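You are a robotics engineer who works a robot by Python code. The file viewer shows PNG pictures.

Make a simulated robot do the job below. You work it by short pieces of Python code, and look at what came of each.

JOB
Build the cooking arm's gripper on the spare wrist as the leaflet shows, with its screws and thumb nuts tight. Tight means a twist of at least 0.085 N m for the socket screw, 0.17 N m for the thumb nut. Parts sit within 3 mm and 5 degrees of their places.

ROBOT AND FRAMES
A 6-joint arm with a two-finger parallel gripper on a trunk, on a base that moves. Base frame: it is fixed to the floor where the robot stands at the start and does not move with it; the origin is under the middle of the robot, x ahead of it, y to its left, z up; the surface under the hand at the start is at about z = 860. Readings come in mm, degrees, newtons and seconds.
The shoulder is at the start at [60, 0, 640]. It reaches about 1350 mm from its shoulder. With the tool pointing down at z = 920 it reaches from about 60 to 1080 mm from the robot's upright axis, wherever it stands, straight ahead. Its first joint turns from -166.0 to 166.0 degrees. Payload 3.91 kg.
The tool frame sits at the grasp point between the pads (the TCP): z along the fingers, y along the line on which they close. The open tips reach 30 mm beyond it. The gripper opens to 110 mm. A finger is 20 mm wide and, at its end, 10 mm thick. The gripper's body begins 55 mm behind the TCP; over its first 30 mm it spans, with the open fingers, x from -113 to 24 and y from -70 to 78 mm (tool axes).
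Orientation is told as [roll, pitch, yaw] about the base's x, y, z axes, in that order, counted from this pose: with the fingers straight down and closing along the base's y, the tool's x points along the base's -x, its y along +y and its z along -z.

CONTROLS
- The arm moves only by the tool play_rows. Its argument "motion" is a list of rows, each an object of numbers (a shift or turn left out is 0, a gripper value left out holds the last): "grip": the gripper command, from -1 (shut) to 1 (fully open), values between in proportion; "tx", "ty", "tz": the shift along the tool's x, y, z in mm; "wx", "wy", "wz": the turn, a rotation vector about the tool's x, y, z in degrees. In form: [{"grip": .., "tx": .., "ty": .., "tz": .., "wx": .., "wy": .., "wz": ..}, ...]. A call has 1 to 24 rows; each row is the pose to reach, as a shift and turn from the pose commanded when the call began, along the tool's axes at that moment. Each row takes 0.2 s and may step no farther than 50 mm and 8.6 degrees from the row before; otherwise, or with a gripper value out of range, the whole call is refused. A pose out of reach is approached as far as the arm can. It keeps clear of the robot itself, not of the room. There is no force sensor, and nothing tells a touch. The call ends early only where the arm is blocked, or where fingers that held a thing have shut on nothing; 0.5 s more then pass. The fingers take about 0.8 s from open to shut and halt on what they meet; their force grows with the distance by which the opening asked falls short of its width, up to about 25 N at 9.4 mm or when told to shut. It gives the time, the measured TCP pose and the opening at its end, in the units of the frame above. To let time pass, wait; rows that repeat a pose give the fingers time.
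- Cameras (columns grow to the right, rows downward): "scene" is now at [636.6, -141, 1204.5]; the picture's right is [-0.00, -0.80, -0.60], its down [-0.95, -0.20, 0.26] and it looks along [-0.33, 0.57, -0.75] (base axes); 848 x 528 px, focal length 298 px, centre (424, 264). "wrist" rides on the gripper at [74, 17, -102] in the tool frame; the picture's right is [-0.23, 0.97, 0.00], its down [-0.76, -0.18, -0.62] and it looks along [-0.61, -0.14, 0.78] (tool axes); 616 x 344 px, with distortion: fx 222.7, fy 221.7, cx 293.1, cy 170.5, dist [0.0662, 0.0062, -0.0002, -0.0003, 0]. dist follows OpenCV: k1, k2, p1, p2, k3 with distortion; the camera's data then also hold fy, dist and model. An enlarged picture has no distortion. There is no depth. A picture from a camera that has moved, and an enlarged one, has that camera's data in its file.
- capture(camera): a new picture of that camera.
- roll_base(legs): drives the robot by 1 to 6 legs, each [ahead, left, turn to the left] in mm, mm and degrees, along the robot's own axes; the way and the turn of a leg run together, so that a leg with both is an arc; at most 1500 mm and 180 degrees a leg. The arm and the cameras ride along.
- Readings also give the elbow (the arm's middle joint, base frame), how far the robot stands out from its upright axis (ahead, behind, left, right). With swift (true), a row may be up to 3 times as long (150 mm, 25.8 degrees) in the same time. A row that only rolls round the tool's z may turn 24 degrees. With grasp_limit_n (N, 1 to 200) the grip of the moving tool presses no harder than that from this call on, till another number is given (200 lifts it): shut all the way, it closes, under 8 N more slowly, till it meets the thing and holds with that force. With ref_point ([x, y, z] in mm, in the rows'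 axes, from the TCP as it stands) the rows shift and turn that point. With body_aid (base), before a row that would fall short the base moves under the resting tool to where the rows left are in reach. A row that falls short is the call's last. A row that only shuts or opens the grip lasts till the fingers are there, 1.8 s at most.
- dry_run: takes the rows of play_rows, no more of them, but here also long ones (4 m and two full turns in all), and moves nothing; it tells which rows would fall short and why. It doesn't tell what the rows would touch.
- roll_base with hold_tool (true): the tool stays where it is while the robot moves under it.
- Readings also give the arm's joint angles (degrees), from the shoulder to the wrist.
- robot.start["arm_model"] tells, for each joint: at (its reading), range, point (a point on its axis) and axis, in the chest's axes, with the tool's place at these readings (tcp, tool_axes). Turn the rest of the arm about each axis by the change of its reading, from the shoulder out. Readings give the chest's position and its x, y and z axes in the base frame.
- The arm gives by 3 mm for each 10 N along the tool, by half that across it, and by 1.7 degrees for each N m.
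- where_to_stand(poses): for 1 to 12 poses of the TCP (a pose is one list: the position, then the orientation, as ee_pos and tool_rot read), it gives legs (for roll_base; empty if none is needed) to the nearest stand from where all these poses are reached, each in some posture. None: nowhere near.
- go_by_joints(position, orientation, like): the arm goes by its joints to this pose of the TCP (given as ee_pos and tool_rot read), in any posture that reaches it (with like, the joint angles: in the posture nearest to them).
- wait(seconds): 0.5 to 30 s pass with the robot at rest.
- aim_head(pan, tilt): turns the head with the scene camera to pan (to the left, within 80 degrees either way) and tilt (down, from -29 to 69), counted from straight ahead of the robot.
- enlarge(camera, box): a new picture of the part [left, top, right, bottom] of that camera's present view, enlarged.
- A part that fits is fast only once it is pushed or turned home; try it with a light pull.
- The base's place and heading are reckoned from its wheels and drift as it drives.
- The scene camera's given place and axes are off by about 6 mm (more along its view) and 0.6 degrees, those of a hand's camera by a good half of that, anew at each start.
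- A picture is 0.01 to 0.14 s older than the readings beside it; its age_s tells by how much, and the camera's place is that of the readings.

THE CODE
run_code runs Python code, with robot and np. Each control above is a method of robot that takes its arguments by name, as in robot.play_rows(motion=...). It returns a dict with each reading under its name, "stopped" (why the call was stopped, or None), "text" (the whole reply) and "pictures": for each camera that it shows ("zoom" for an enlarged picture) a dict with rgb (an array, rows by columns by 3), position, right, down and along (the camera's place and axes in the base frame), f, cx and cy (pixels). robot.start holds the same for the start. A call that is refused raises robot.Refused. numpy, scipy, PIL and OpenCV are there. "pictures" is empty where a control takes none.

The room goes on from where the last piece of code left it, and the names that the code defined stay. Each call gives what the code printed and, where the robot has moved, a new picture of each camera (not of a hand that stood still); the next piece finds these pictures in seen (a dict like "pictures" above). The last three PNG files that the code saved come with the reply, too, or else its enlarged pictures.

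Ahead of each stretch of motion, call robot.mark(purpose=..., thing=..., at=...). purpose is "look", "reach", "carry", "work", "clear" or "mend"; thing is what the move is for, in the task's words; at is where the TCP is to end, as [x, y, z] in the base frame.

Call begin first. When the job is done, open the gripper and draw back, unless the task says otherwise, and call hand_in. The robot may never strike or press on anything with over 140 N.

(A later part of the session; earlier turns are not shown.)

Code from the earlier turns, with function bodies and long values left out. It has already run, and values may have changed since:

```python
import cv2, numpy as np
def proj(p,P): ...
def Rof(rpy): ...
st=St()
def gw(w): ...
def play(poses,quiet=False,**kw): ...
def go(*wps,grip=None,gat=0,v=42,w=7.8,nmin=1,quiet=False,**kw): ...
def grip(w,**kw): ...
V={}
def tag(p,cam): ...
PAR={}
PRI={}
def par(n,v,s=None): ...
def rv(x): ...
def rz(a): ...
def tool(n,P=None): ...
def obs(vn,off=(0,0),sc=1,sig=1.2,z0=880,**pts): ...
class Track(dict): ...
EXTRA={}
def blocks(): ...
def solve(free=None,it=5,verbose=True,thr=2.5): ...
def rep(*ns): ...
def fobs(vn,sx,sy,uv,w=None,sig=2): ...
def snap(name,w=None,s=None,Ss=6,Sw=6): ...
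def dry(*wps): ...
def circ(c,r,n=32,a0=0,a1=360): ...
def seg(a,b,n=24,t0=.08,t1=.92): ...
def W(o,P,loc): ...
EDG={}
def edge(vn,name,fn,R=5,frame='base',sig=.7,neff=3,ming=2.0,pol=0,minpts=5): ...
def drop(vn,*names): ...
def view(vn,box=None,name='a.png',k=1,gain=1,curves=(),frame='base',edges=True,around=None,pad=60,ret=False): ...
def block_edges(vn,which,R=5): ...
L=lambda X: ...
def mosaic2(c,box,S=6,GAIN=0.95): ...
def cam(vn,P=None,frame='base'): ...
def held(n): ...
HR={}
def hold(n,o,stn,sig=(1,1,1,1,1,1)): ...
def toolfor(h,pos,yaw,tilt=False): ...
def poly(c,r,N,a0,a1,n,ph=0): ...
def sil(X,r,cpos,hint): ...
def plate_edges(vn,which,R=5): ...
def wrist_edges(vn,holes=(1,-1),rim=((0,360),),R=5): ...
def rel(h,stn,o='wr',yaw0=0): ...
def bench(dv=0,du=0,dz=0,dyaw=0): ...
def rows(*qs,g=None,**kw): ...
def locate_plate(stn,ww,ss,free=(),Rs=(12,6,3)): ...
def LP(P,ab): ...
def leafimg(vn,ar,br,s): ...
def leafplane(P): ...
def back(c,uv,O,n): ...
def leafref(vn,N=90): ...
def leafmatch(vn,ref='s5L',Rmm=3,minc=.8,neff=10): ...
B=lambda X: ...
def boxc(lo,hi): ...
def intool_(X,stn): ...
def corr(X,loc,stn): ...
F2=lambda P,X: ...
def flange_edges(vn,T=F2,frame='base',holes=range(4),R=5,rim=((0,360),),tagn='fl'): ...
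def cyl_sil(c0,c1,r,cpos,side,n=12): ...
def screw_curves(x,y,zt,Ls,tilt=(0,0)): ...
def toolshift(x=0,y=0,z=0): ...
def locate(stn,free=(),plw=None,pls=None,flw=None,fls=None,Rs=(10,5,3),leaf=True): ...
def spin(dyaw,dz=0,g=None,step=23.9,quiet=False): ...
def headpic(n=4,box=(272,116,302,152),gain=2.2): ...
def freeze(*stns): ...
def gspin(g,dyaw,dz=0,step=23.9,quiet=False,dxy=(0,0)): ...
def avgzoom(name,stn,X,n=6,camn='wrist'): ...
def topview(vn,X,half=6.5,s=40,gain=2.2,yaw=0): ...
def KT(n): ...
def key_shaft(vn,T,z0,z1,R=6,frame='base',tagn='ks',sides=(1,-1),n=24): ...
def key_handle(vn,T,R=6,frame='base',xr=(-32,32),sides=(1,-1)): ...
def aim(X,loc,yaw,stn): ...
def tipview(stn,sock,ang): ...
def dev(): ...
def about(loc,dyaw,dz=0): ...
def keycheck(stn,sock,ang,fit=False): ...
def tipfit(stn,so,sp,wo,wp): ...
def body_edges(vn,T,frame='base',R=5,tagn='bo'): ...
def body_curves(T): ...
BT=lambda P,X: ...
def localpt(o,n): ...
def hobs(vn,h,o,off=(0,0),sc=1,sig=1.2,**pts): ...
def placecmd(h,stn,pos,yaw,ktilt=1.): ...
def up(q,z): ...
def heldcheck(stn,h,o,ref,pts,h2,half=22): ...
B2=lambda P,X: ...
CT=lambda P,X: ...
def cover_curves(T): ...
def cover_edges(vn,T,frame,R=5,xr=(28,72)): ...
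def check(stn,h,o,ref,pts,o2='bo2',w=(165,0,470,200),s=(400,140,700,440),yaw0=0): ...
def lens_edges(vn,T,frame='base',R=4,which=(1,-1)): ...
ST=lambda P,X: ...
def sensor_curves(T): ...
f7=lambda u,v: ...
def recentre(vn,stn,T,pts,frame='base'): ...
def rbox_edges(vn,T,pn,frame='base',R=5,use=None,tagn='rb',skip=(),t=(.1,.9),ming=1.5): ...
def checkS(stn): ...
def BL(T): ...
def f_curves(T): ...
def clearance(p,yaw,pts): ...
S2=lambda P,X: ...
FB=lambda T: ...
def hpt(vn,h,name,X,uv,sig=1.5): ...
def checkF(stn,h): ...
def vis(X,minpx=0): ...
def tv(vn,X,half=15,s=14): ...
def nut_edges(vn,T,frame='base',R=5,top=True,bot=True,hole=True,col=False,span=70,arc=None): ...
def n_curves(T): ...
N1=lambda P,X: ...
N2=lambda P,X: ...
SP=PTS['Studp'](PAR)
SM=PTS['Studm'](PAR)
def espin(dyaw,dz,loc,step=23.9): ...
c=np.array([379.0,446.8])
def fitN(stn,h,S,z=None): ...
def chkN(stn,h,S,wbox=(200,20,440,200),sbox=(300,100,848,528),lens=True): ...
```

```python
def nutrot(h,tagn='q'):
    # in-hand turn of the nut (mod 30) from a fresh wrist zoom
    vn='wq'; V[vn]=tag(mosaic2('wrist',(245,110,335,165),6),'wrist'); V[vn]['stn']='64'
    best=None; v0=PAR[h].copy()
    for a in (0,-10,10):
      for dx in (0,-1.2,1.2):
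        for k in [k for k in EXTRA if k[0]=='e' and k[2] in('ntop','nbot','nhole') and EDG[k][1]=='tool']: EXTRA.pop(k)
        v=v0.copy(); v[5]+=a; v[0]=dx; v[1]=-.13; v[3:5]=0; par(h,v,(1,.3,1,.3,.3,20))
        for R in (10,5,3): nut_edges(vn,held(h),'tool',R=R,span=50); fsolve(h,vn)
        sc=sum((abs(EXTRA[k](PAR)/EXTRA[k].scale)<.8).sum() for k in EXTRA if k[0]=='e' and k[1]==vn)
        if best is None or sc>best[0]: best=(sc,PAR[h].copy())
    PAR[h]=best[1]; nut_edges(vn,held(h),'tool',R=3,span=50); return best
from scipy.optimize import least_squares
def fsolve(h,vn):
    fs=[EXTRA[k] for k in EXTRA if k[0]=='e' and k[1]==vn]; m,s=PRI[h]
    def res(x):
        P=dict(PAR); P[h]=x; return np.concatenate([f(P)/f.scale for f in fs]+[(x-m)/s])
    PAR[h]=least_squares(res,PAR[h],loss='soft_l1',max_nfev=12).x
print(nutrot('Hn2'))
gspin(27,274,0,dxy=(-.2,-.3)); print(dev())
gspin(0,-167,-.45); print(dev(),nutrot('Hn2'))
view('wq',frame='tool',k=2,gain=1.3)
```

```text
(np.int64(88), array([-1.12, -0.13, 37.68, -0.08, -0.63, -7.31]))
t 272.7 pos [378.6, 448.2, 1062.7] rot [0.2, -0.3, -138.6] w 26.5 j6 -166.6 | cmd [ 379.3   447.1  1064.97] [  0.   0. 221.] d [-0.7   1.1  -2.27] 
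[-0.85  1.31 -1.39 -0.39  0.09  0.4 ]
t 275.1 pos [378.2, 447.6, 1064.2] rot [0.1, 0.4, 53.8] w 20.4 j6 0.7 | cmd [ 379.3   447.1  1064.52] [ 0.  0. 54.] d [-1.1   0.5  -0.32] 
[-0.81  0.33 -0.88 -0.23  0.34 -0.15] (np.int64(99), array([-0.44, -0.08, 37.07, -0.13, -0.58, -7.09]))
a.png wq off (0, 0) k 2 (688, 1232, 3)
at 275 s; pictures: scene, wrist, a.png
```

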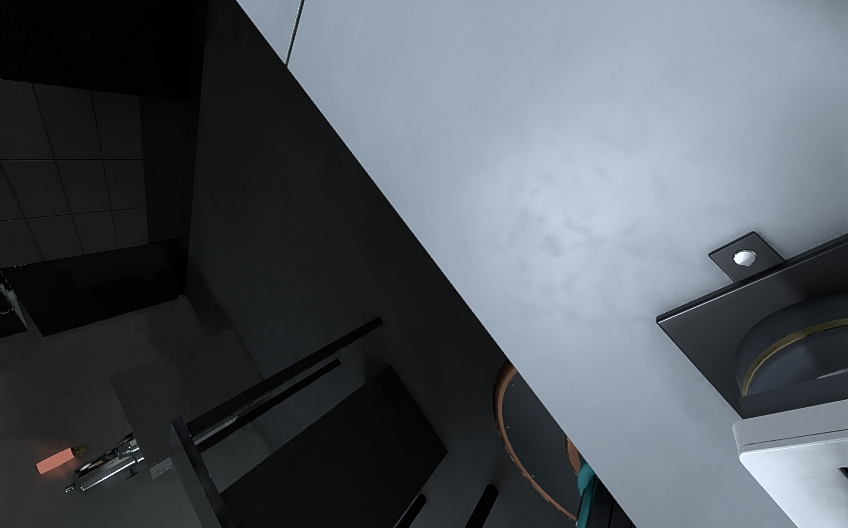

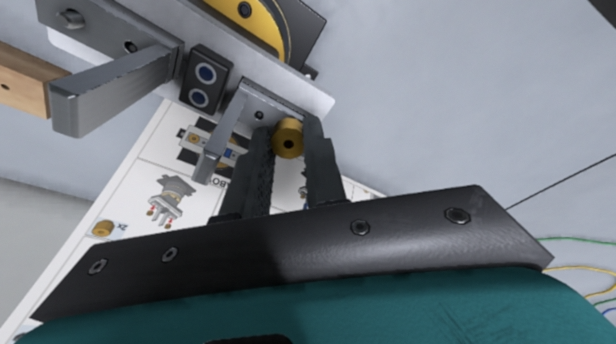

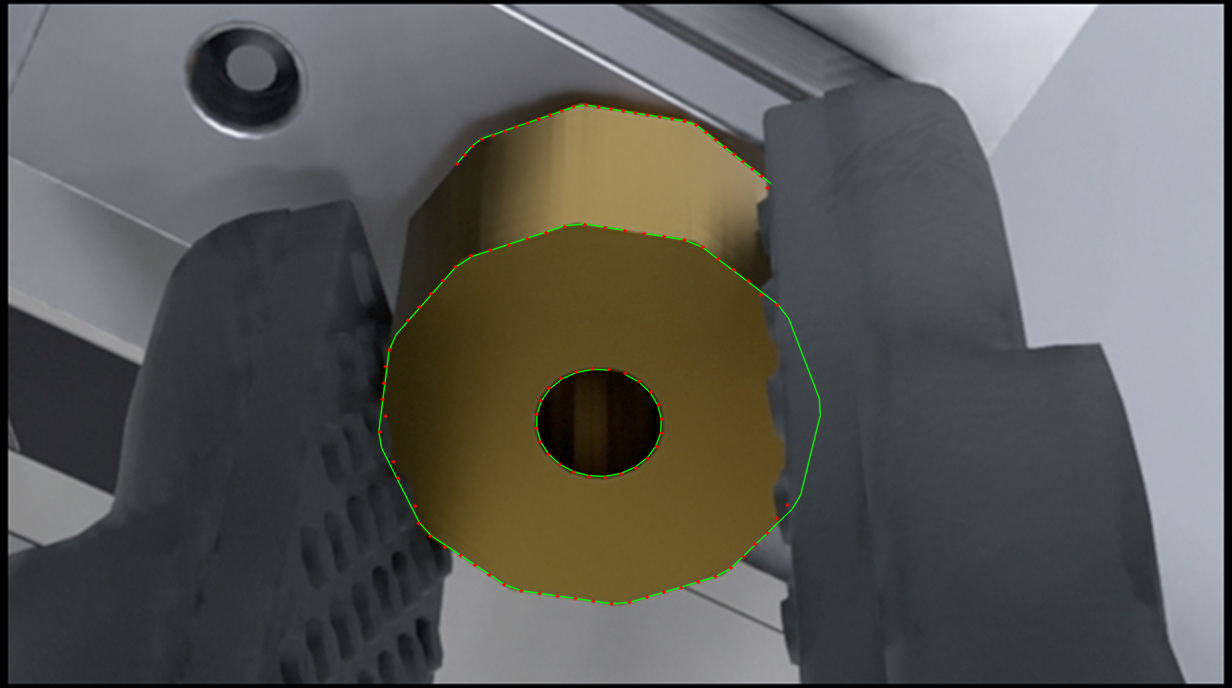

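```python
a0=PAR['Hn2'][5]
for k in range(2):
    r=gspin(None,-47.5 if k==0 else -62,-.13); d=dev(); sc,v=nutrot('Hn2'); print(d,sc,v)
    if d[5]>.35 or abs((v[5]-a0+15)%30-15)>3: break
view('wq',frame='tool',k=1.5,gain=1.3)
```

```text
t 276.1 pos [378.5, 448.1, 1064.1] rot [-0.1, 0.2, 6.8] w 20.4 j6 47.8 | cmd [ 379.3   447.1  1064.39] [0.  0.  6.5] d [-0.8   1.   -0.29] 
[-0.76  1.01 -0.37 -0.18  0.19  0.31] 95 [  0.18  -0.14  36.91  -0.1   -0.5  -10.  ]
t 277.2 pos [379.4, 447.8, 1063.6] rot [-0.2, -0.2, -54.9] w 21.9 j6 109.7 | cmd [ 379.3   447.1  1064.26] [  0.    0.  -55.5] d [ 0.1   0.7  -0.66] 
[-0.68  1.69 -0.67 -0.25  0.12  0.54] 88 [-0.74 -0.08 37.28 -0.27 -0.16 -5.37]
a.png wq off (0, 0) k 1.5 (516, 924, 3)
at 277 s; pictures: scene, wrist, a.png
```

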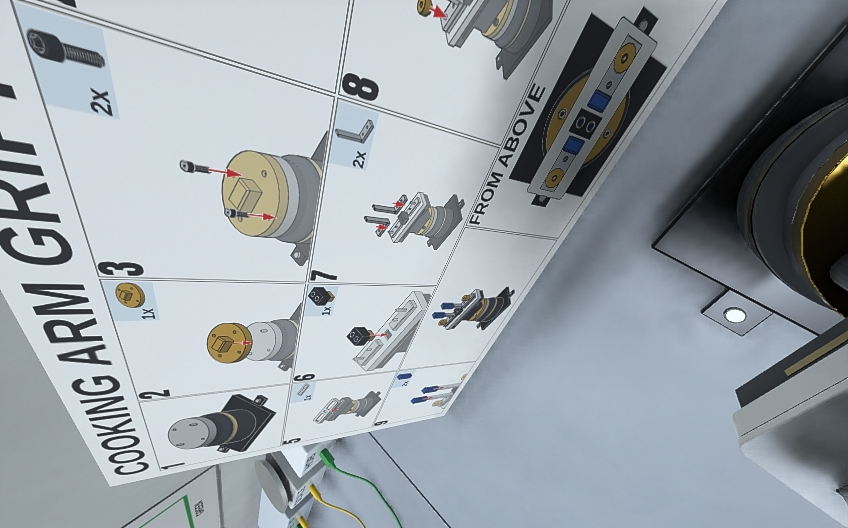

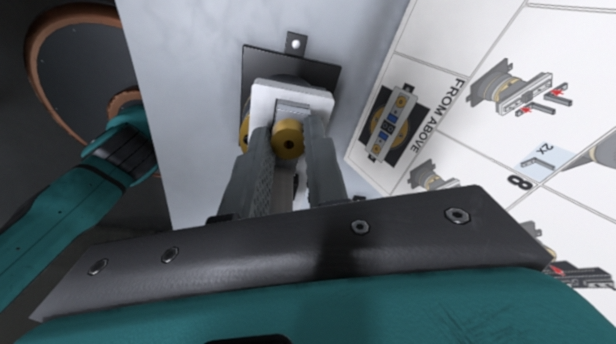

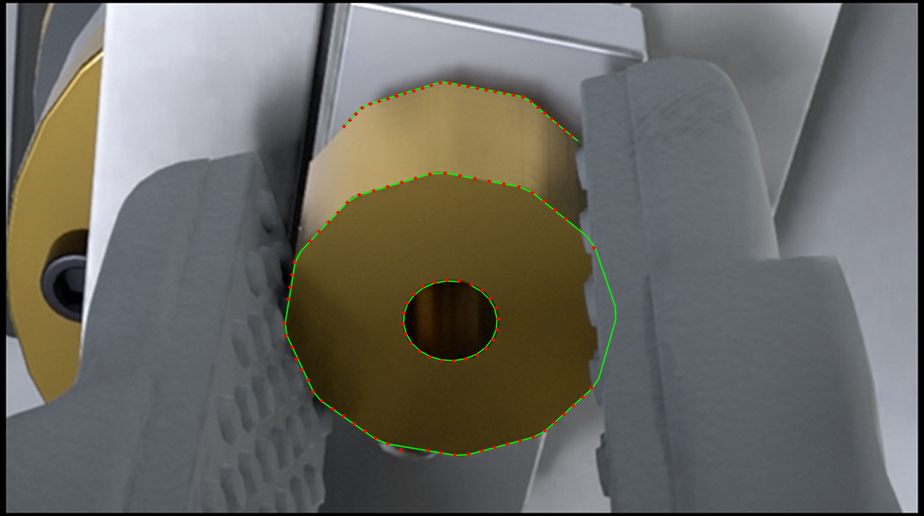

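```python
snap('65',w=(150,20,390,200),s=(0,0,848,528),Ss=3); locate('65'); fitN('65','Hn2',SP); freeze('65')
r=gspin(None,-7,0); d=dev(); sc,v=nutrot('Hn2'); print(d,sc,v)
snap('66',w=(150,20,390,200),s=(0,0,848,528),Ss=3); locate('66'); fitN('66','Hn2',SP); freeze('66')
```

```text
station 65 [-0.62  1.65 -0.68 -0.25  0.12  0.54]
rms 0.25 bad: []
S65 [-0.56  1.58 -0.84 -0.26  0.1   0.59] +- [0.12 0.13 0.1  0.03 0.04 0.03]
Hn2 [-0.68 -0.12 37.17 -0.1  -0.16 -5.2 ] +- [0.15 0.1  0.24 0.33 0.25 1.24]
stud in tool [-0.85 -0.25 29.7 ] depth on stud 7.4764002418475215
a.png w65 off (600, 480) k 1.8 (841, 832, 3)
t 277.8 pos [379.8, 447.0, 1062.9] rot [-0.2, -0.1, -62.2] w 21.9 j6 116.8 | cmd [ 379.3   447.1  1064.26] [  0.    0.  -62.5] d [ 0.5  -0.1  -1.36] 
[ 0.18  0.67 -0.76 -0.2   0.09  0.34] 99 [  0.17  -0.1   37.39  -0.3   -0.22 -12.23]
station 66 [ 0.14  0.66 -0.78 -0.2   0.09  0.34]
rms 0.22 bad: []
S66 [-0.01  0.73 -0.78 -0.21  0.08  0.36] +- [0.11 0.13 0.11 0.03 0.04 0.03]
Hn2 [  0.25  -0.13  37.27  -0.13  -0.14 -12.33] +- [0.15 0.1  0.23 0.32 0.25 1.18]
stud in tool [ 0.11 -0.26 29.75] depth on stud 7.5189053567585695
a.png w66 off (600, 470) k 1.8 (844, 828, 3)
at 278 s; pictures: scene, wrist, a.png
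```

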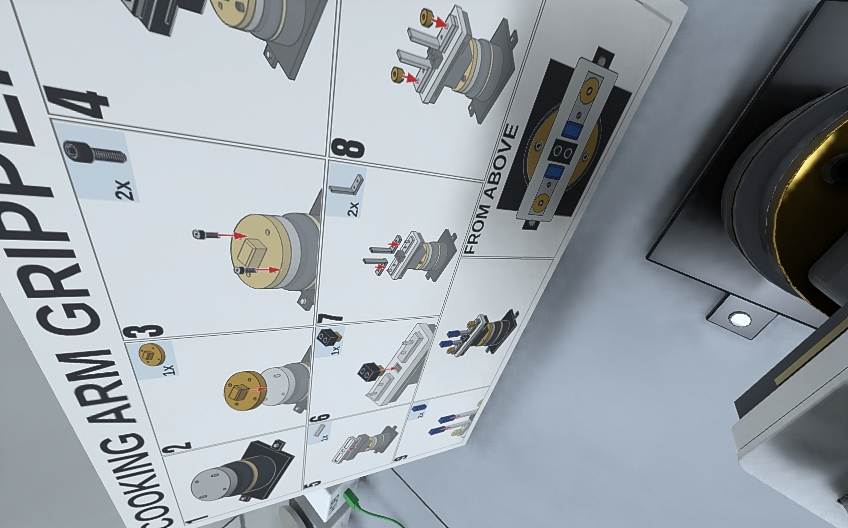

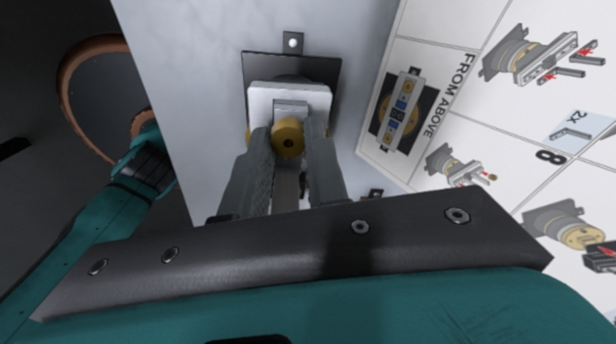

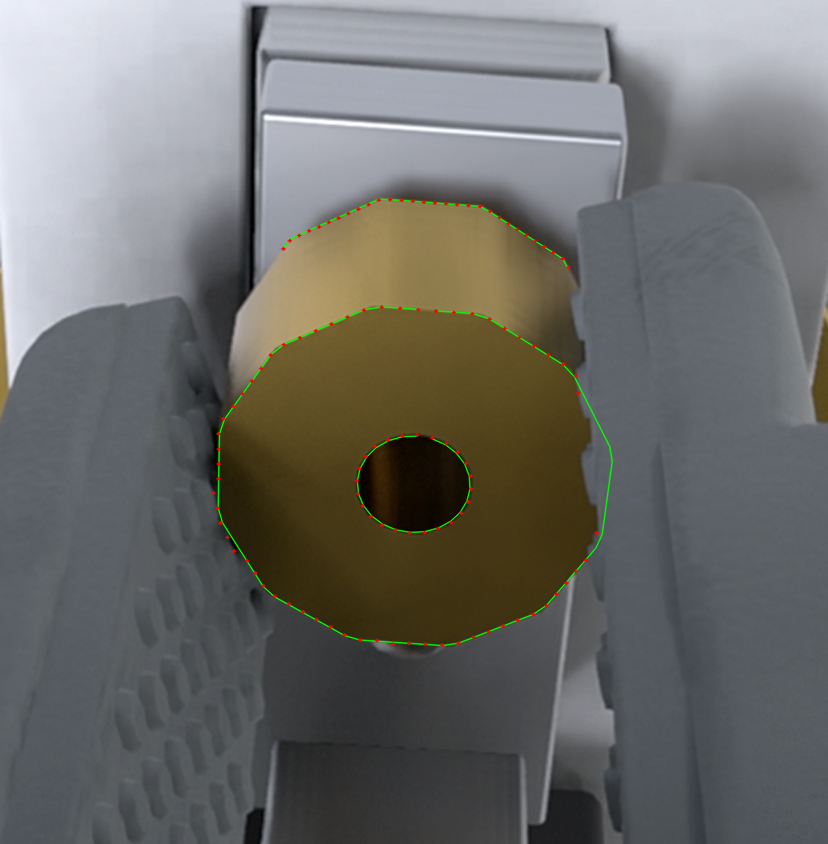

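```python
x,y=st.p[:2]
robot.mark(purpose='clear',thing='thumb nut',at=[float(x),float(y),1136.])
play([(st.p,st.rpy,gw(32)),(np.array([x,y,1095.]),st.rpy,None),(np.array([x,y,1136.]),st.rpy,None)])
robot.mark(purpose='reach',thing='thumb nut',at=[594.2,-43.2,897.])
go([410,380,1148,-55],[500,170,1105,-28],[580,-15,1010,-4],[594.2,-43.2,950,1],[594.2,-43.2,918,1])
snap('67',w=(200,40,360,170),s=(100,0,848,528),Ss=2)
view('w67',None,'a.png',gain=1.3,curves=n_curves(N1))
```

```text
t 279.1 pos [378.6, 448.5, 1135.4] rot [-0.2, -0.1, -62.7] w 31.6 j6 117.4 | cmd [ 379.3  447.1 1136. ] [  0.    0.  -62.5] d [-0.7  1.4 -0.6] 
t 283.7 pos [593.6, -43.2, 917.4] rot [0.1, -0.2, 0.9] w 31.6 j6 -5.6 | cmd [594.2 -43.2 918. ] [0. 0. 1.] d [-0.6  0.  -0.6] 
station 67 [-1.45 -0.01 -0.6   0.08 -0.14 -0.1 ]
a.png w67 off (0, 0) k 1 (780, 960, 3)
at 284 s; pictures: scene, wrist, a.png
```

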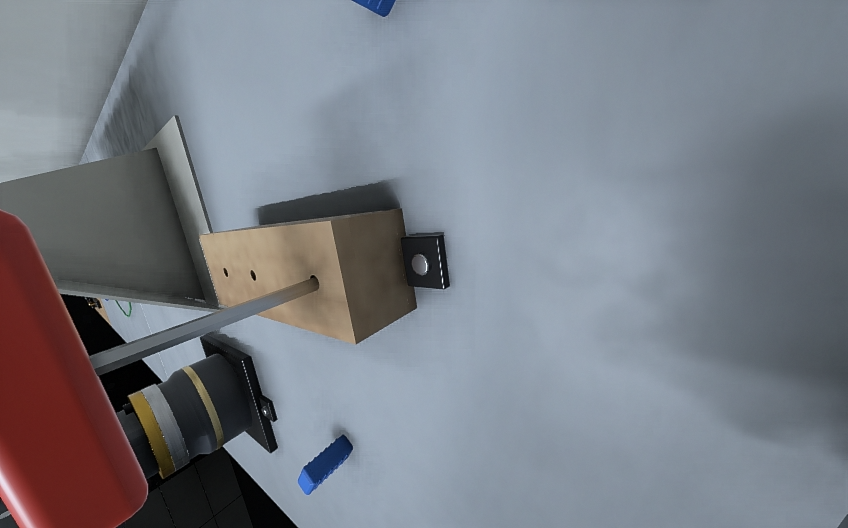

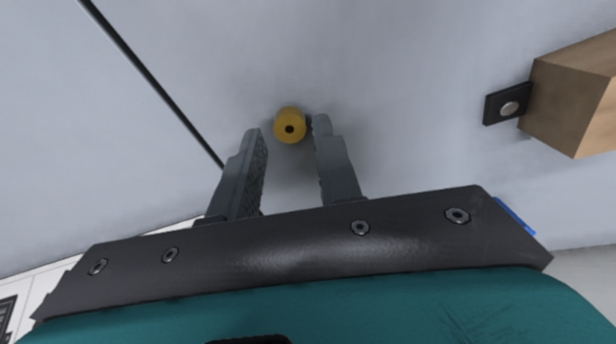

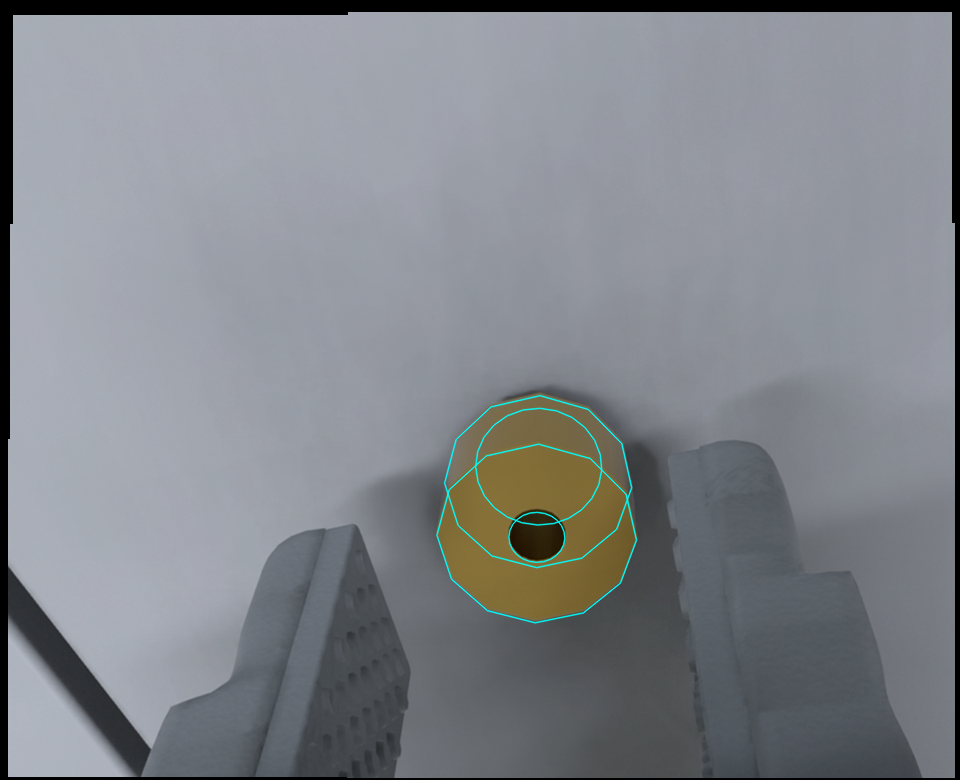

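```python
for R in (8,4,3): nut_edges('w67',N1,R=R,span=55); solve(['S67','n1'],verbose=False)
rep('S67'); rep('n1'); print(intool_(N1(PAR,[0,0,17.9]),'67'))
Q=aim(N1(PAR,[0,0,17.9]),[0,0,20],PAR['n1'][2],'67'); print(Q); freeze('67')
assert np.linalg.norm(Q[:2]-st.p[:2])<2.5 and 896<Q[2]<901
rows(up(Q,6),Q,Q)
grip(0)
snap('68',w=(230,70,350,190))
hold('Hn1','n1','68',(1,1,1,1,1,4)); PAR['Hn1'][1]=-.13
for R in (10,5,3): nut_edges('w68',held('Hn1'),'tool',R=R,span=50); solve(['Hn1'])
rep('Hn1'); freeze('68')
view('w68',None,k=1.1,gain=1.6,frame='tool')
```

```text
S67 [-1.   -0.15 -0.91  0.08 -0.14 -0.1 ] +- [0.12 0.07 0.21 0.07 0.07 0.07]
n1 [594.18 -43.23   1.23] +- [0.03 0.03 0.84]
[-0.88  0.06 39.21]
[595.13 -43.1  898.79   0.     0.     1.23]
t 284.4 pos [592.8, -44.1, 899.8] rot [0.1, -0.1, 1.5] w 31.6 j6 -6.1 | cmd [595.13 -43.1  898.79] [0.   0.   1.23] d [-2.33 -1.    1.01] 
t 285.0 pos [594.0, -43.5, 897.9] rot [0.1, -0.1, 1.5] w 21.3 j6 -6.1 | cmd [595.13 -43.1  898.79] [0.   0.   1.23] d [-1.13 -0.4  -0.89] 
station 68 [-1.33 -0.04 -0.9   0.1  -0.01  0.2 ]
rms 2.13 bad: []
rms 0.95 bad: []
rms 0.53 bad: []
Hn1 [-0.11  0.02 37.5  -0.34 -0.05 -0.69] +- [0.16 0.13 0.24 0.41 0.28 1.23]
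a.png w68 off (0, 0) k 1.1 (792, 792, 3)
at 285 s; pictures: scene, wrist, a.png
```

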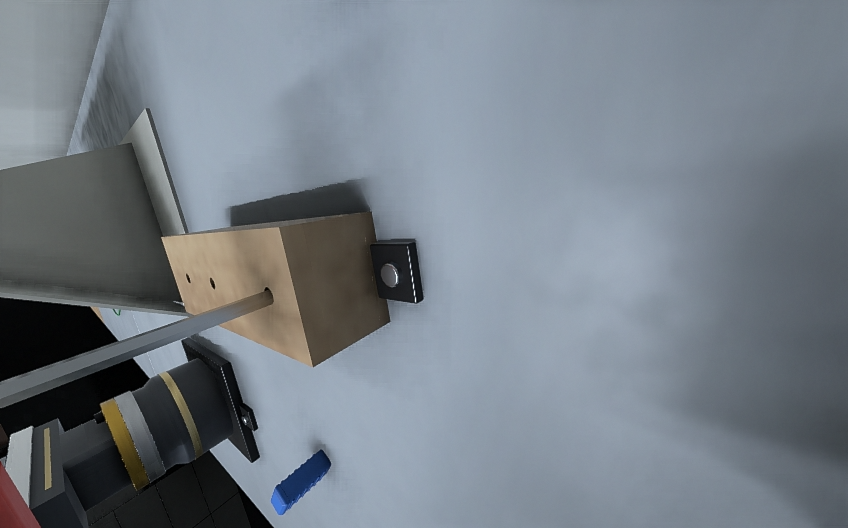

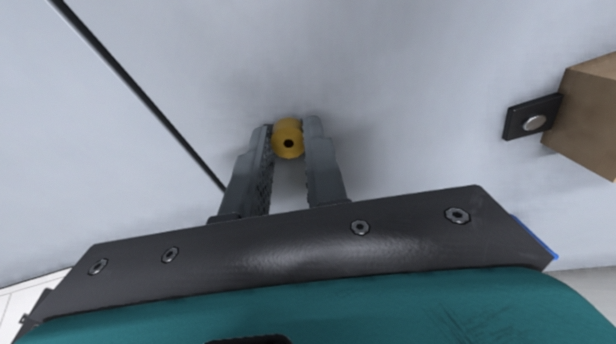

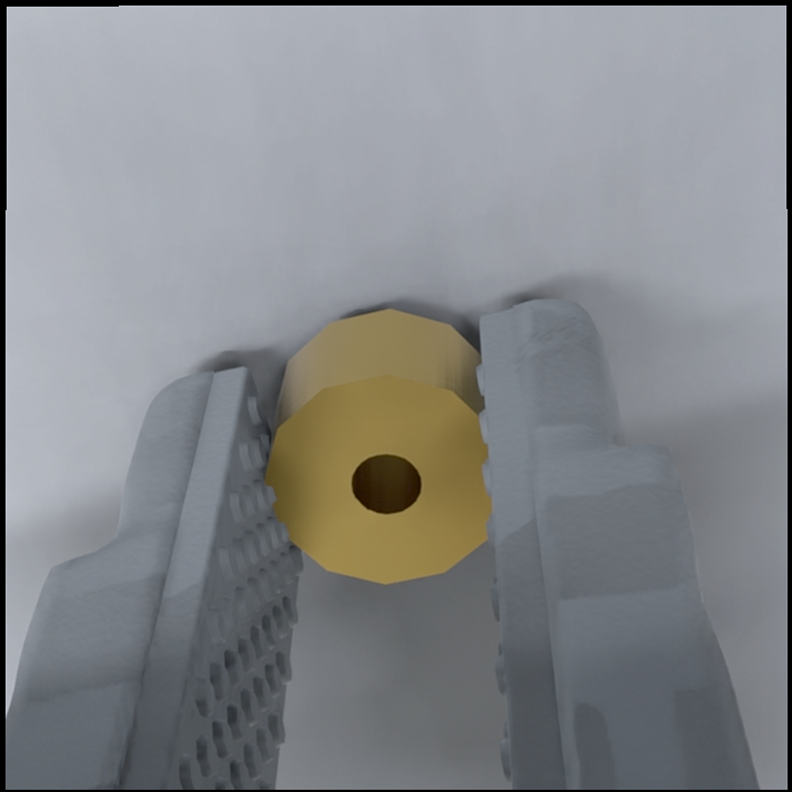

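```python
yw=56.
H=SM+[0,0,8]-Rof([0,0,yw])@PAR['Hn1'][:3]; print(H)
robot.mark(purpose='carry',thing='thumb nut',at=[float(H[0]),float(H[1]),float(H[2]-10)])
go([st.p[0]-2,st.p[1],985,3],[545,45,1075,20],[440,250,1112,48],[H[0]+2,H[1]-5,1100,yw],[H[0],H[1],H[2],yw])
snap('69',w=(150,20,390,200),s=(0,0,848,528),Ss=3)
view('w69',None,'a.png',gain=1.3)
```

```text
[ 400.72  333.78 1079.23]
t 289.4 pos [400.7, 333.4, 1079.1] rot [0.0, -0.2, 56.0] w 21.3 j6 -11.6 | cmd [ 400.72  333.78 1079.23] [ 0.  0. 56.] d [-0.02 -0.38 -0.13] 
station 69 [-0.86 -0.32 -0.51  0.14 -0.04  0.06]
a.png w69 off (0, 0) k 1 (1080, 1440, 3)
at 289 s; pictures: scene, wrist, a.png
```

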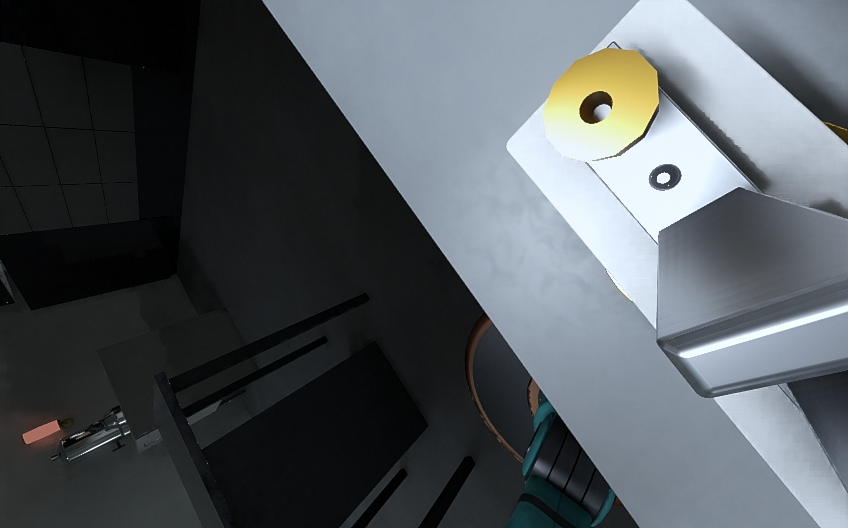

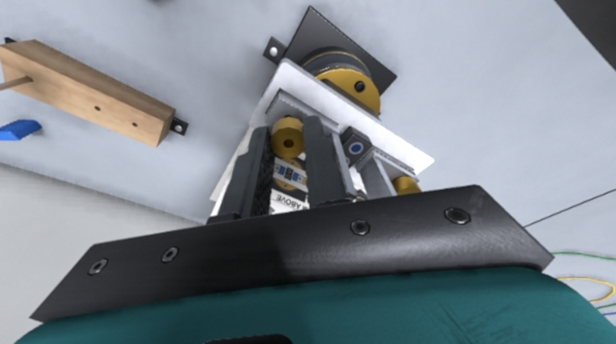

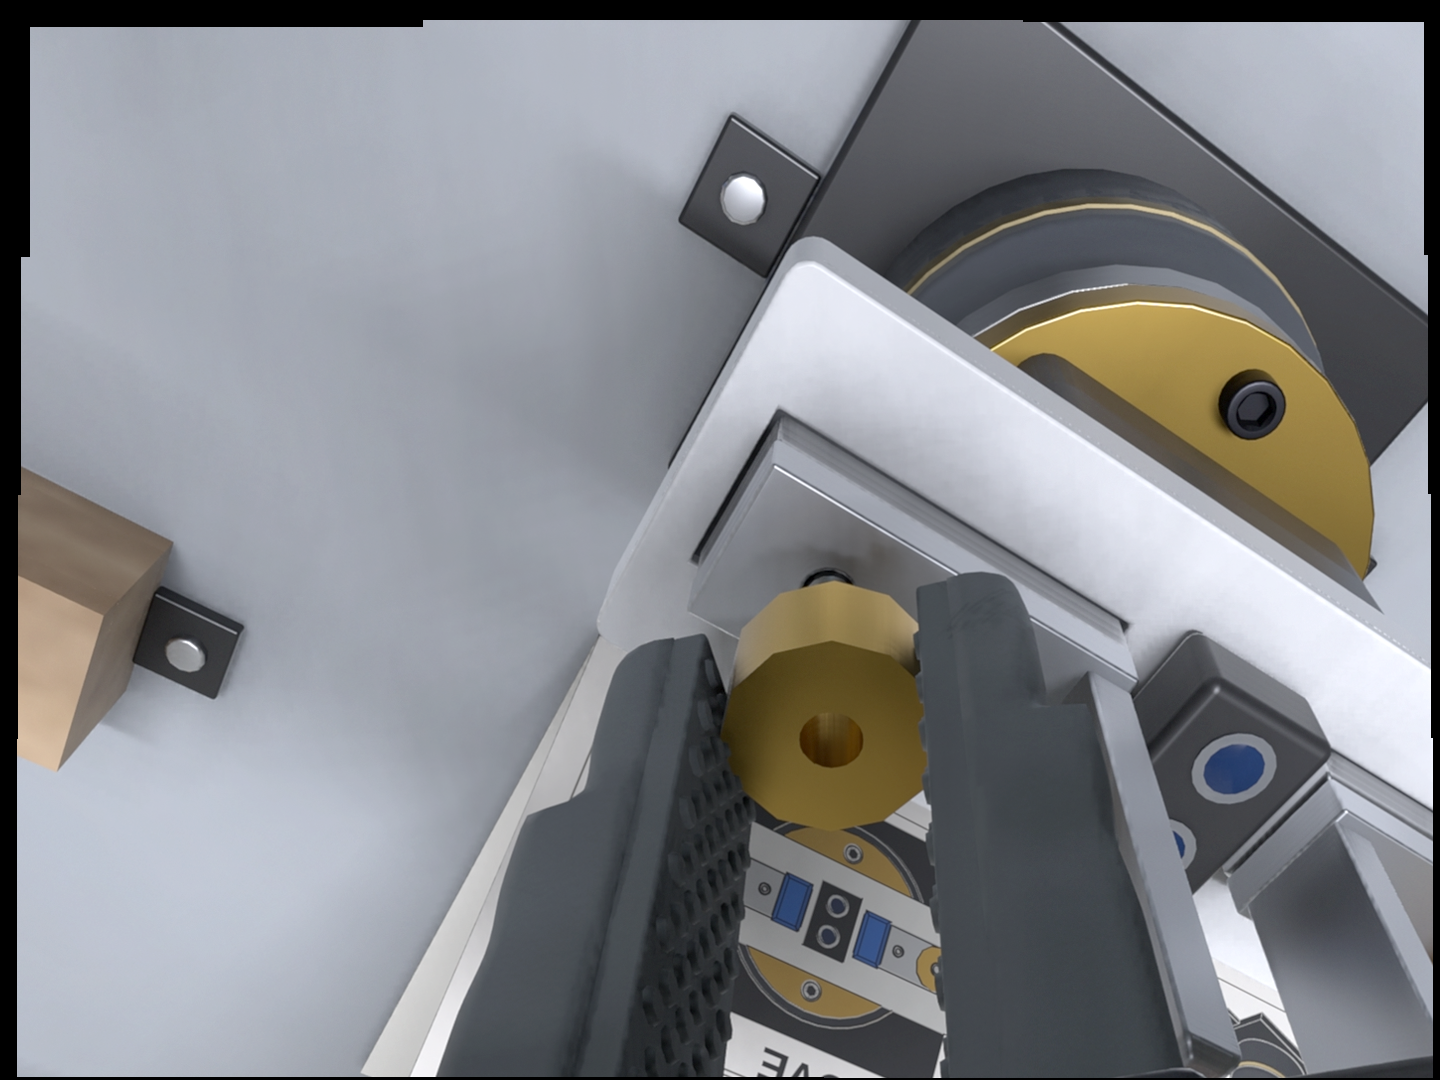

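```python
par('n2f',[-7.5,0],[.1,30])
N2F=lambda P,X: SP+[0,0,P['n2f'][0]]+np.array(X,float)@rz(P['n2f'][1]).T
p,R=tool('66'); Rh=R@rv(PAR['Hn2'][3:])@HR['Hn2']; PAR['n2f'][1]=(np.degrees(np.arctan2(Rh[1,0],Rh[0,0]))+15)%30-15; print(PAR['n2f'])
def locM(stn,pin=None):
    if pin: obs('s'+stn,(0,0),1/3,sig=2,Pinp=pin)
    w=[s for s in (1,-1) if proj(cam('w'+stn),S2(PAR,[s*PAR['sed'][0],0,PAR['sed'][1]]))[1]<proj(cam('w'+stn),S2(PAR,[0,0,PAR['sed'][1]]))[1]]
    for R in (14,7,4,3):
        lens_edges('w'+stn,S2,R=min(R,6),which=w); nut_edges('s'+stn,N2F,R=R,bot=False); solve(['S'+stn,'n2f'],verbose=R==3)
    rep('S'+stn); rep('n2f')
obs('w69',(0,0),1,bolt2=(743.5,199)); obs('s69',(0,0),1/3,sig=2,Pinp=(663.5,177.5)); solve(['S69']); rep('S69')
locM('69')
for R in (4,3): nut_edges('w69',held('Hn1'),'tool',R=R,span=50); solve(['Hn1'])
rep('Hn1'); print('stud in tool',intool_(SM,'69'))
Q=aim(SM,PAR['Hn1'][:3],yw,'69'); print(Q,st.p)
view('w69',(600,400,1400,900),'a.png',k=1.3,gain=1.3,curves=[B2(PAR,circ([-58,0,z],3,25,0,375)) for z in (73.9,81.5)])
view('s69',(1450,0,2544,1300),'b.png',k=.7,curves=[B2(PAR,np.array([[18,-9,140],[25,-9,140],[25,9,140],[18,9,140],[18,-9,140]]))])
c=cam('s69'); print([((B2(PAR,[a,b,140])+[0,0,15]-c['position'])@c['along']).round(1) for a in (18,25) for b in (-9,9)])
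```

```text
[-7.5   9.96]
rms 0.56 bad: []
S69 [-1.1  -0.14 -0.43  0.15 -0.08  0.11] +- [0.16 0.16 0.34 0.06 0.06 0.06]
rms 1.05 bad: []
S69 [-1.01  0.12 -0.64  0.11 -0.08  0.14] +- [0.11 0.05 0.13 0.05 0.05 0.05]
n2f [-7.49 10.02] +- [0.08 0.79]
rms 1.04 bad: []
rms 0.97 bad: []
Hn1 [-0.1  -0.05 37.53 -0.2   0.06 -0.71] +- [0.17 0.13 0.25 0.41 0.28 1.24]
stud in tool [-0.46 -0.88 44.86]
[ 401.63  333.63 1071.9     0.      0.     56.  ] [ 400.72  333.78 1079.23]
a.png w69 off (600, 400) k 1.3 (650, 1040, 3)
b.png s69 off (1450, 0) k 0.7 (910, 766, 3)
[np.float64(6.7), np.float64(18.0), np.float64(7.9), np.float64(19.2)]
at 289 s; pictures: a.png, b.png
```

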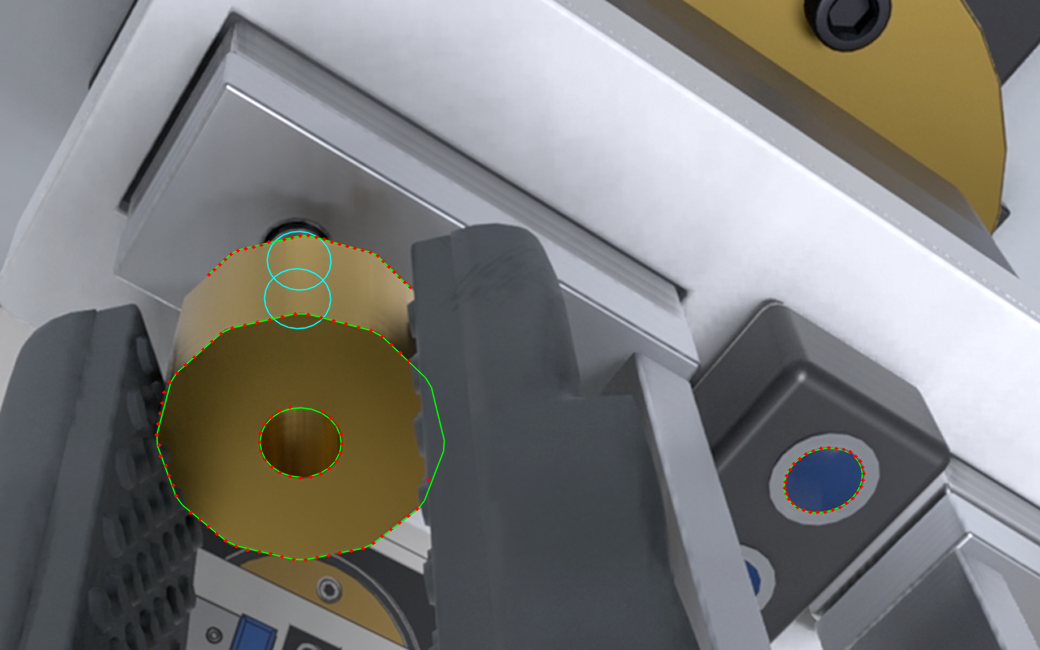

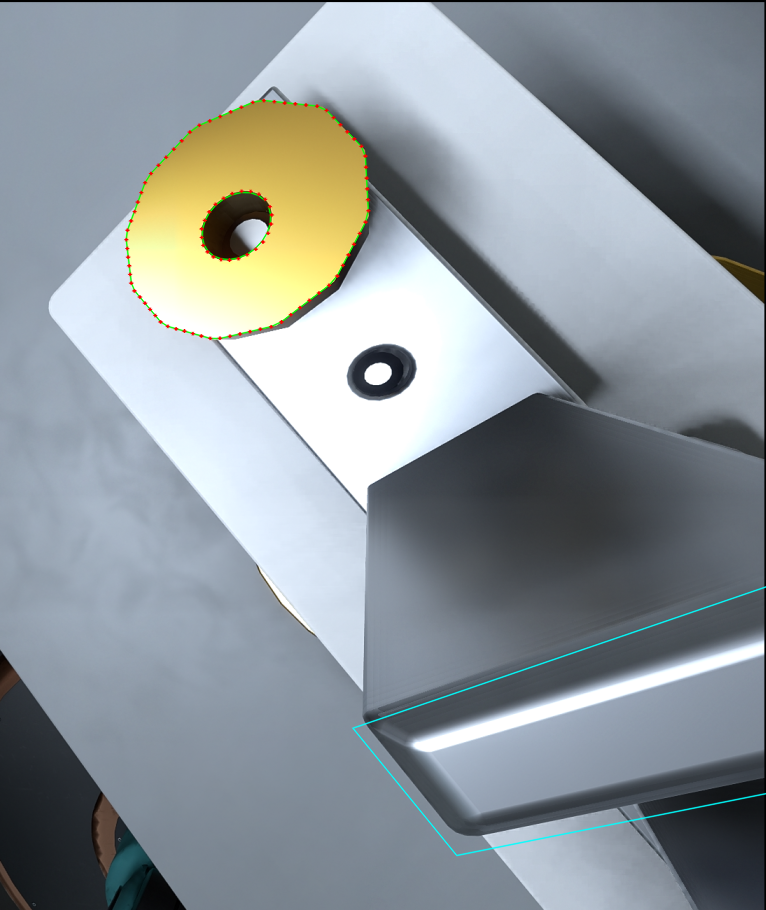

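```python
freeze('69')
rows(*[up(Q,z) for z in (4.5,2,.5,-1,-2.5,-4,-4,-4)])
snap('70',w=(150,20,390,200),s=(480,0,848,300),Ss=3); locate('70'); locM('70'); fitN('70','Hn1',SM); freeze('70')
print(robot.dry_run(motion=[{'wz':float(a)} for a in np.linspace(22.5,180,8)])['text'])
```

```text
t 291.0 pos [401.4, 334.6, 1068.2] rot [0.0, -0.1, 56.0] w 20.1 j6 -11.6 | cmd [ 401.63  333.63 1067.9 ] [ 0.  0. 56.] d [-0.23  0.97  0.3 ] 
station 70 [-0.46  0.05  1.1   0.05 -0.02  0.04]
rms 2.08 bad: []
S70 [-0.67  0.33  1.13  0.09 -0.    0.06] +- [0.24 0.19 0.26 0.05 0.06 0.05]
rms 1.66 bad: []
S70 [-1.    0.32  1.16  0.05 -0.09  0.08] +- [0.06 0.04 0.1  0.03 0.02 0.03]
n2f [-7.5   9.97] +- [0.08 0.72]
Hn1 [ 0.31 -0.1  37.66  0.03 -0.01 -8.24] +- [0.16 0.11 0.25 0.33 0.25 1.25]
stud in tool [ 0.05 -0.12 35.33] depth on stud 2.3307115426218417
a.png w70 off (600, 470) k 1.8 (839, 828, 3)
every row is in reach
at 291 s; pictures: scene, wrist, a.png
```

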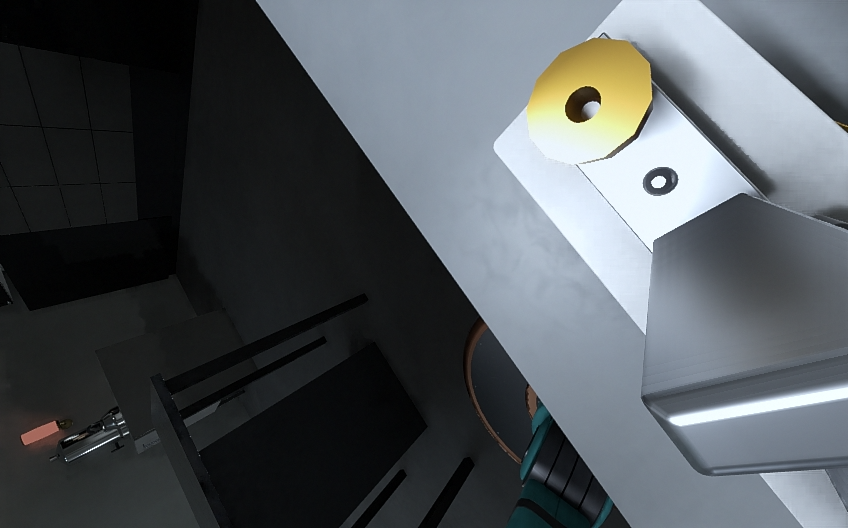

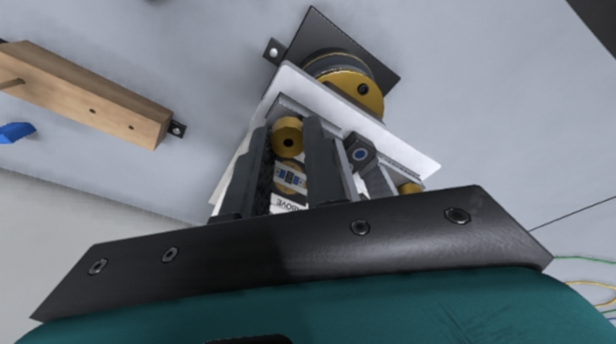

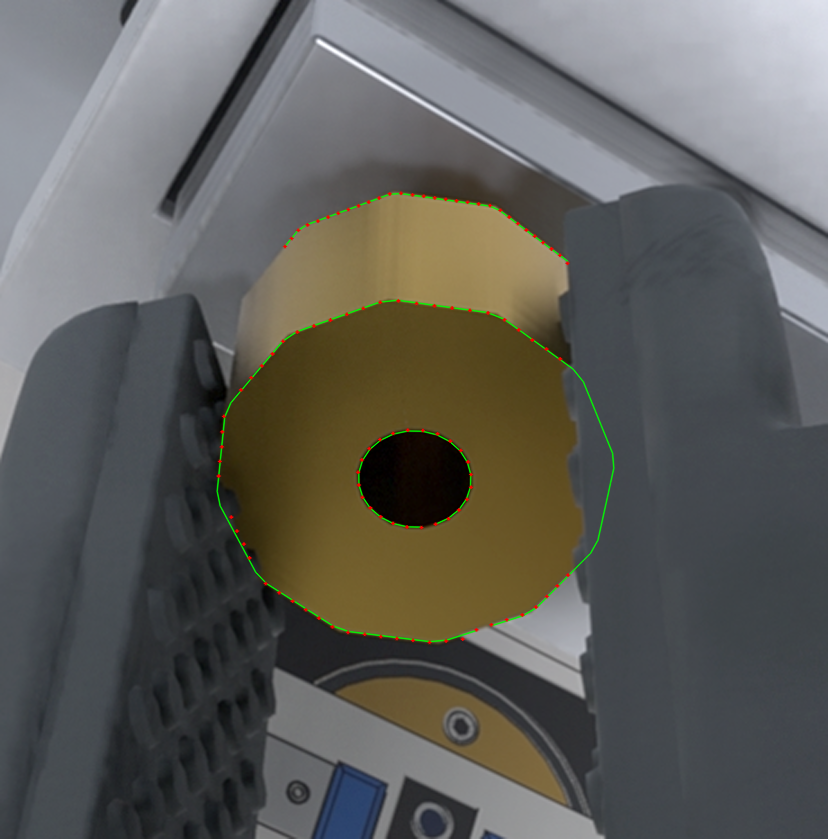

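```python
robot.mark(purpose='work',thing='thumb nut',at=[400.8,333.9,1064.])
gspin(None,-180,-.2); print(dev())
chkN('71','Hn1',SM,wbox=(150,0,390,200),sbox=None,lens=True)
```

```text
t 293.2 pos [401.3, 334.7, 1067.7] rot [0.2, 0.0, -124.2] w 20.1 j6 168.7 | cmd [ 401.63  333.63 1067.7 ] [   0.    0. -124.] d [-0.33  1.07  0.  ] 
[-0.38  0.29  0.29 -0.1  -0.2  -0.12]
station 71 [-0.4   0.31  0.3  -0.1  -0.2  -0.12]
rms nan bad: []
S71 [-0.4   0.31  0.3  -0.1  -0.2  -0.12] +- [0.35 0.35 0.35 0.07 0.07 0.07]
S71 [-0.88  0.1   0.55 -0.1  -0.18 -0.09] +- [0.15 0.07 0.28 0.07 0.07 0.07]
Hn1 [ 0.19 -0.1  37.93  0.01 -0.04 -7.93] +- [0.16 0.11 0.25 0.33 0.25 1.29]
stud in tool [ 0.12 -0.2  34.51] depth on stud 3.4116980004398627
a.png w71 off (600, 590) k 1.8 (839, 830, 3)
at 293 s; pictures: scene, wrist, a.png
```

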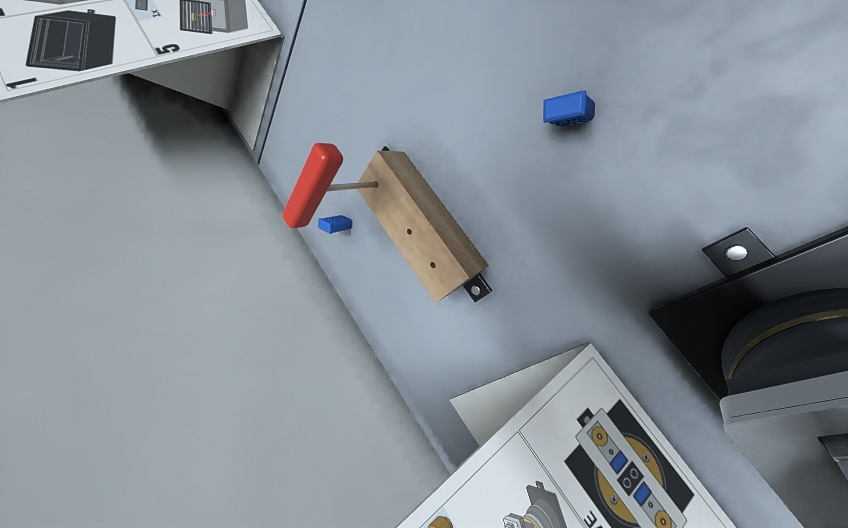

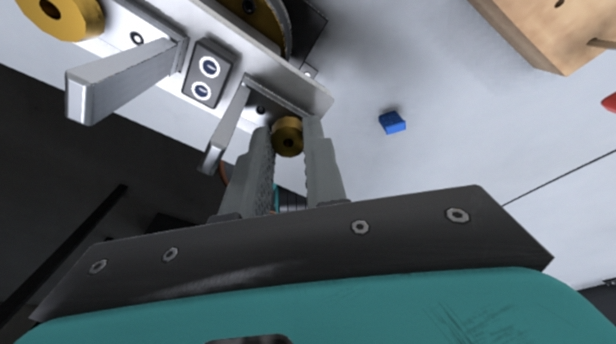

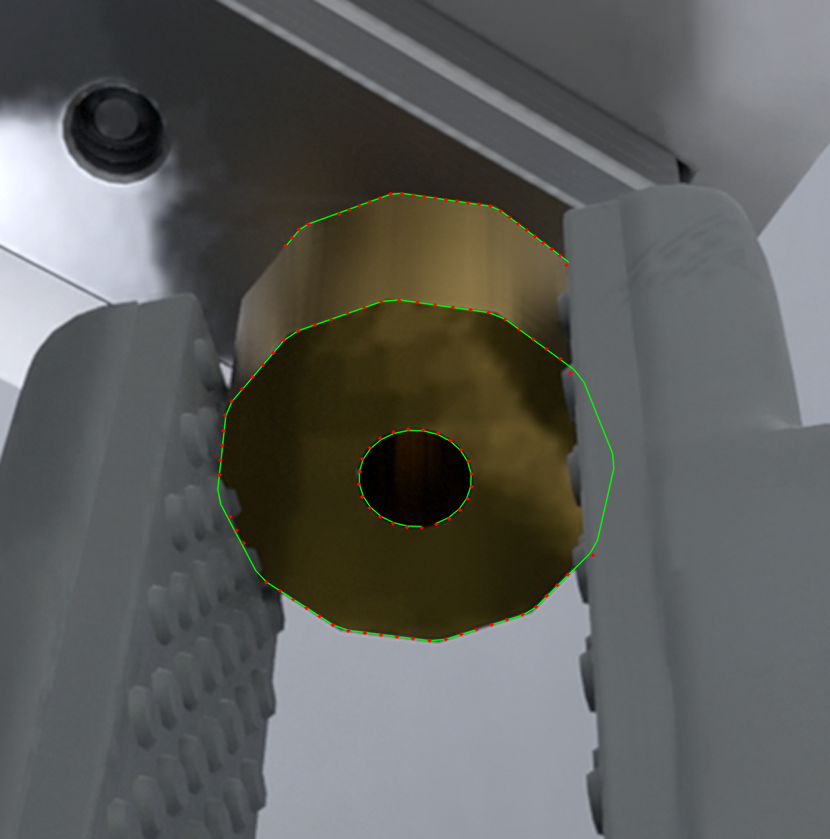

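```python
for k in range(8):
    gspin(27,180,1.0 if k==0 else 0,quiet=True); d0=dev()
    r=gspin(0,-180,-.5,quiet=True); d=dev(); print(k,d0,d,r['grip_width'])
    if d[5]>.33 or np.linalg.norm(d0[:2]-[-.9,.2])>1.8: break
chkN('72','Hn1',SM,wbox=(150,0,390,200),sbox=(280,60,848,528),lens=False)
for R in (6,3): lens_edges('w72',S2,R=R); solve(['S72'],verbose=False)
rep('S72'); fitN('72','Hn1',SM); freeze('72'); print(st.p)
```

```text
0 [-1.14  2.05 -1.05 -0.   -0.09  0.24] [-0.61  0.99 -0.39 -0.44 -0.06  0.21] 20.5
station 72 [-0.56  0.93 -0.4  -0.45 -0.06  0.21]
rms 0.2 bad: []
S72 [-0.43  0.78 -0.39 -0.43 -0.06  0.19] +- [0.21 0.19 0.21 0.05 0.05 0.05]
Hn1 [ -0.23  -0.14  37.79  -0.05   0.12 -10.48] +- [0.16 0.11 0.24 0.33 0.25 1.25]
stud in tool [-0.49 -0.24 34.08] depth on stud 3.7074926382619395
a.png w72 off (600, 600) k 1.8 (828, 830, 3)
S72 [-0.55  0.55 -0.46 -0.46 -0.07  0.21] +- [0.15 0.07 0.28 0.07 0.07 0.07]
Hn1 [ -0.2   -0.13  37.74  -0.04   0.14 -10.49] +- [0.16 0.11 0.24 0.33 0.25 1.25]
stud in tool [-0.23 -0.28 34.01] depth on stud 3.7337505297871445
a.png w72 off (600, 600) k 1.8 (828, 830, 3)
[ 401.63  333.63 1068.2 ]
at 298 s; pictures: scene, wrist, a.png
```

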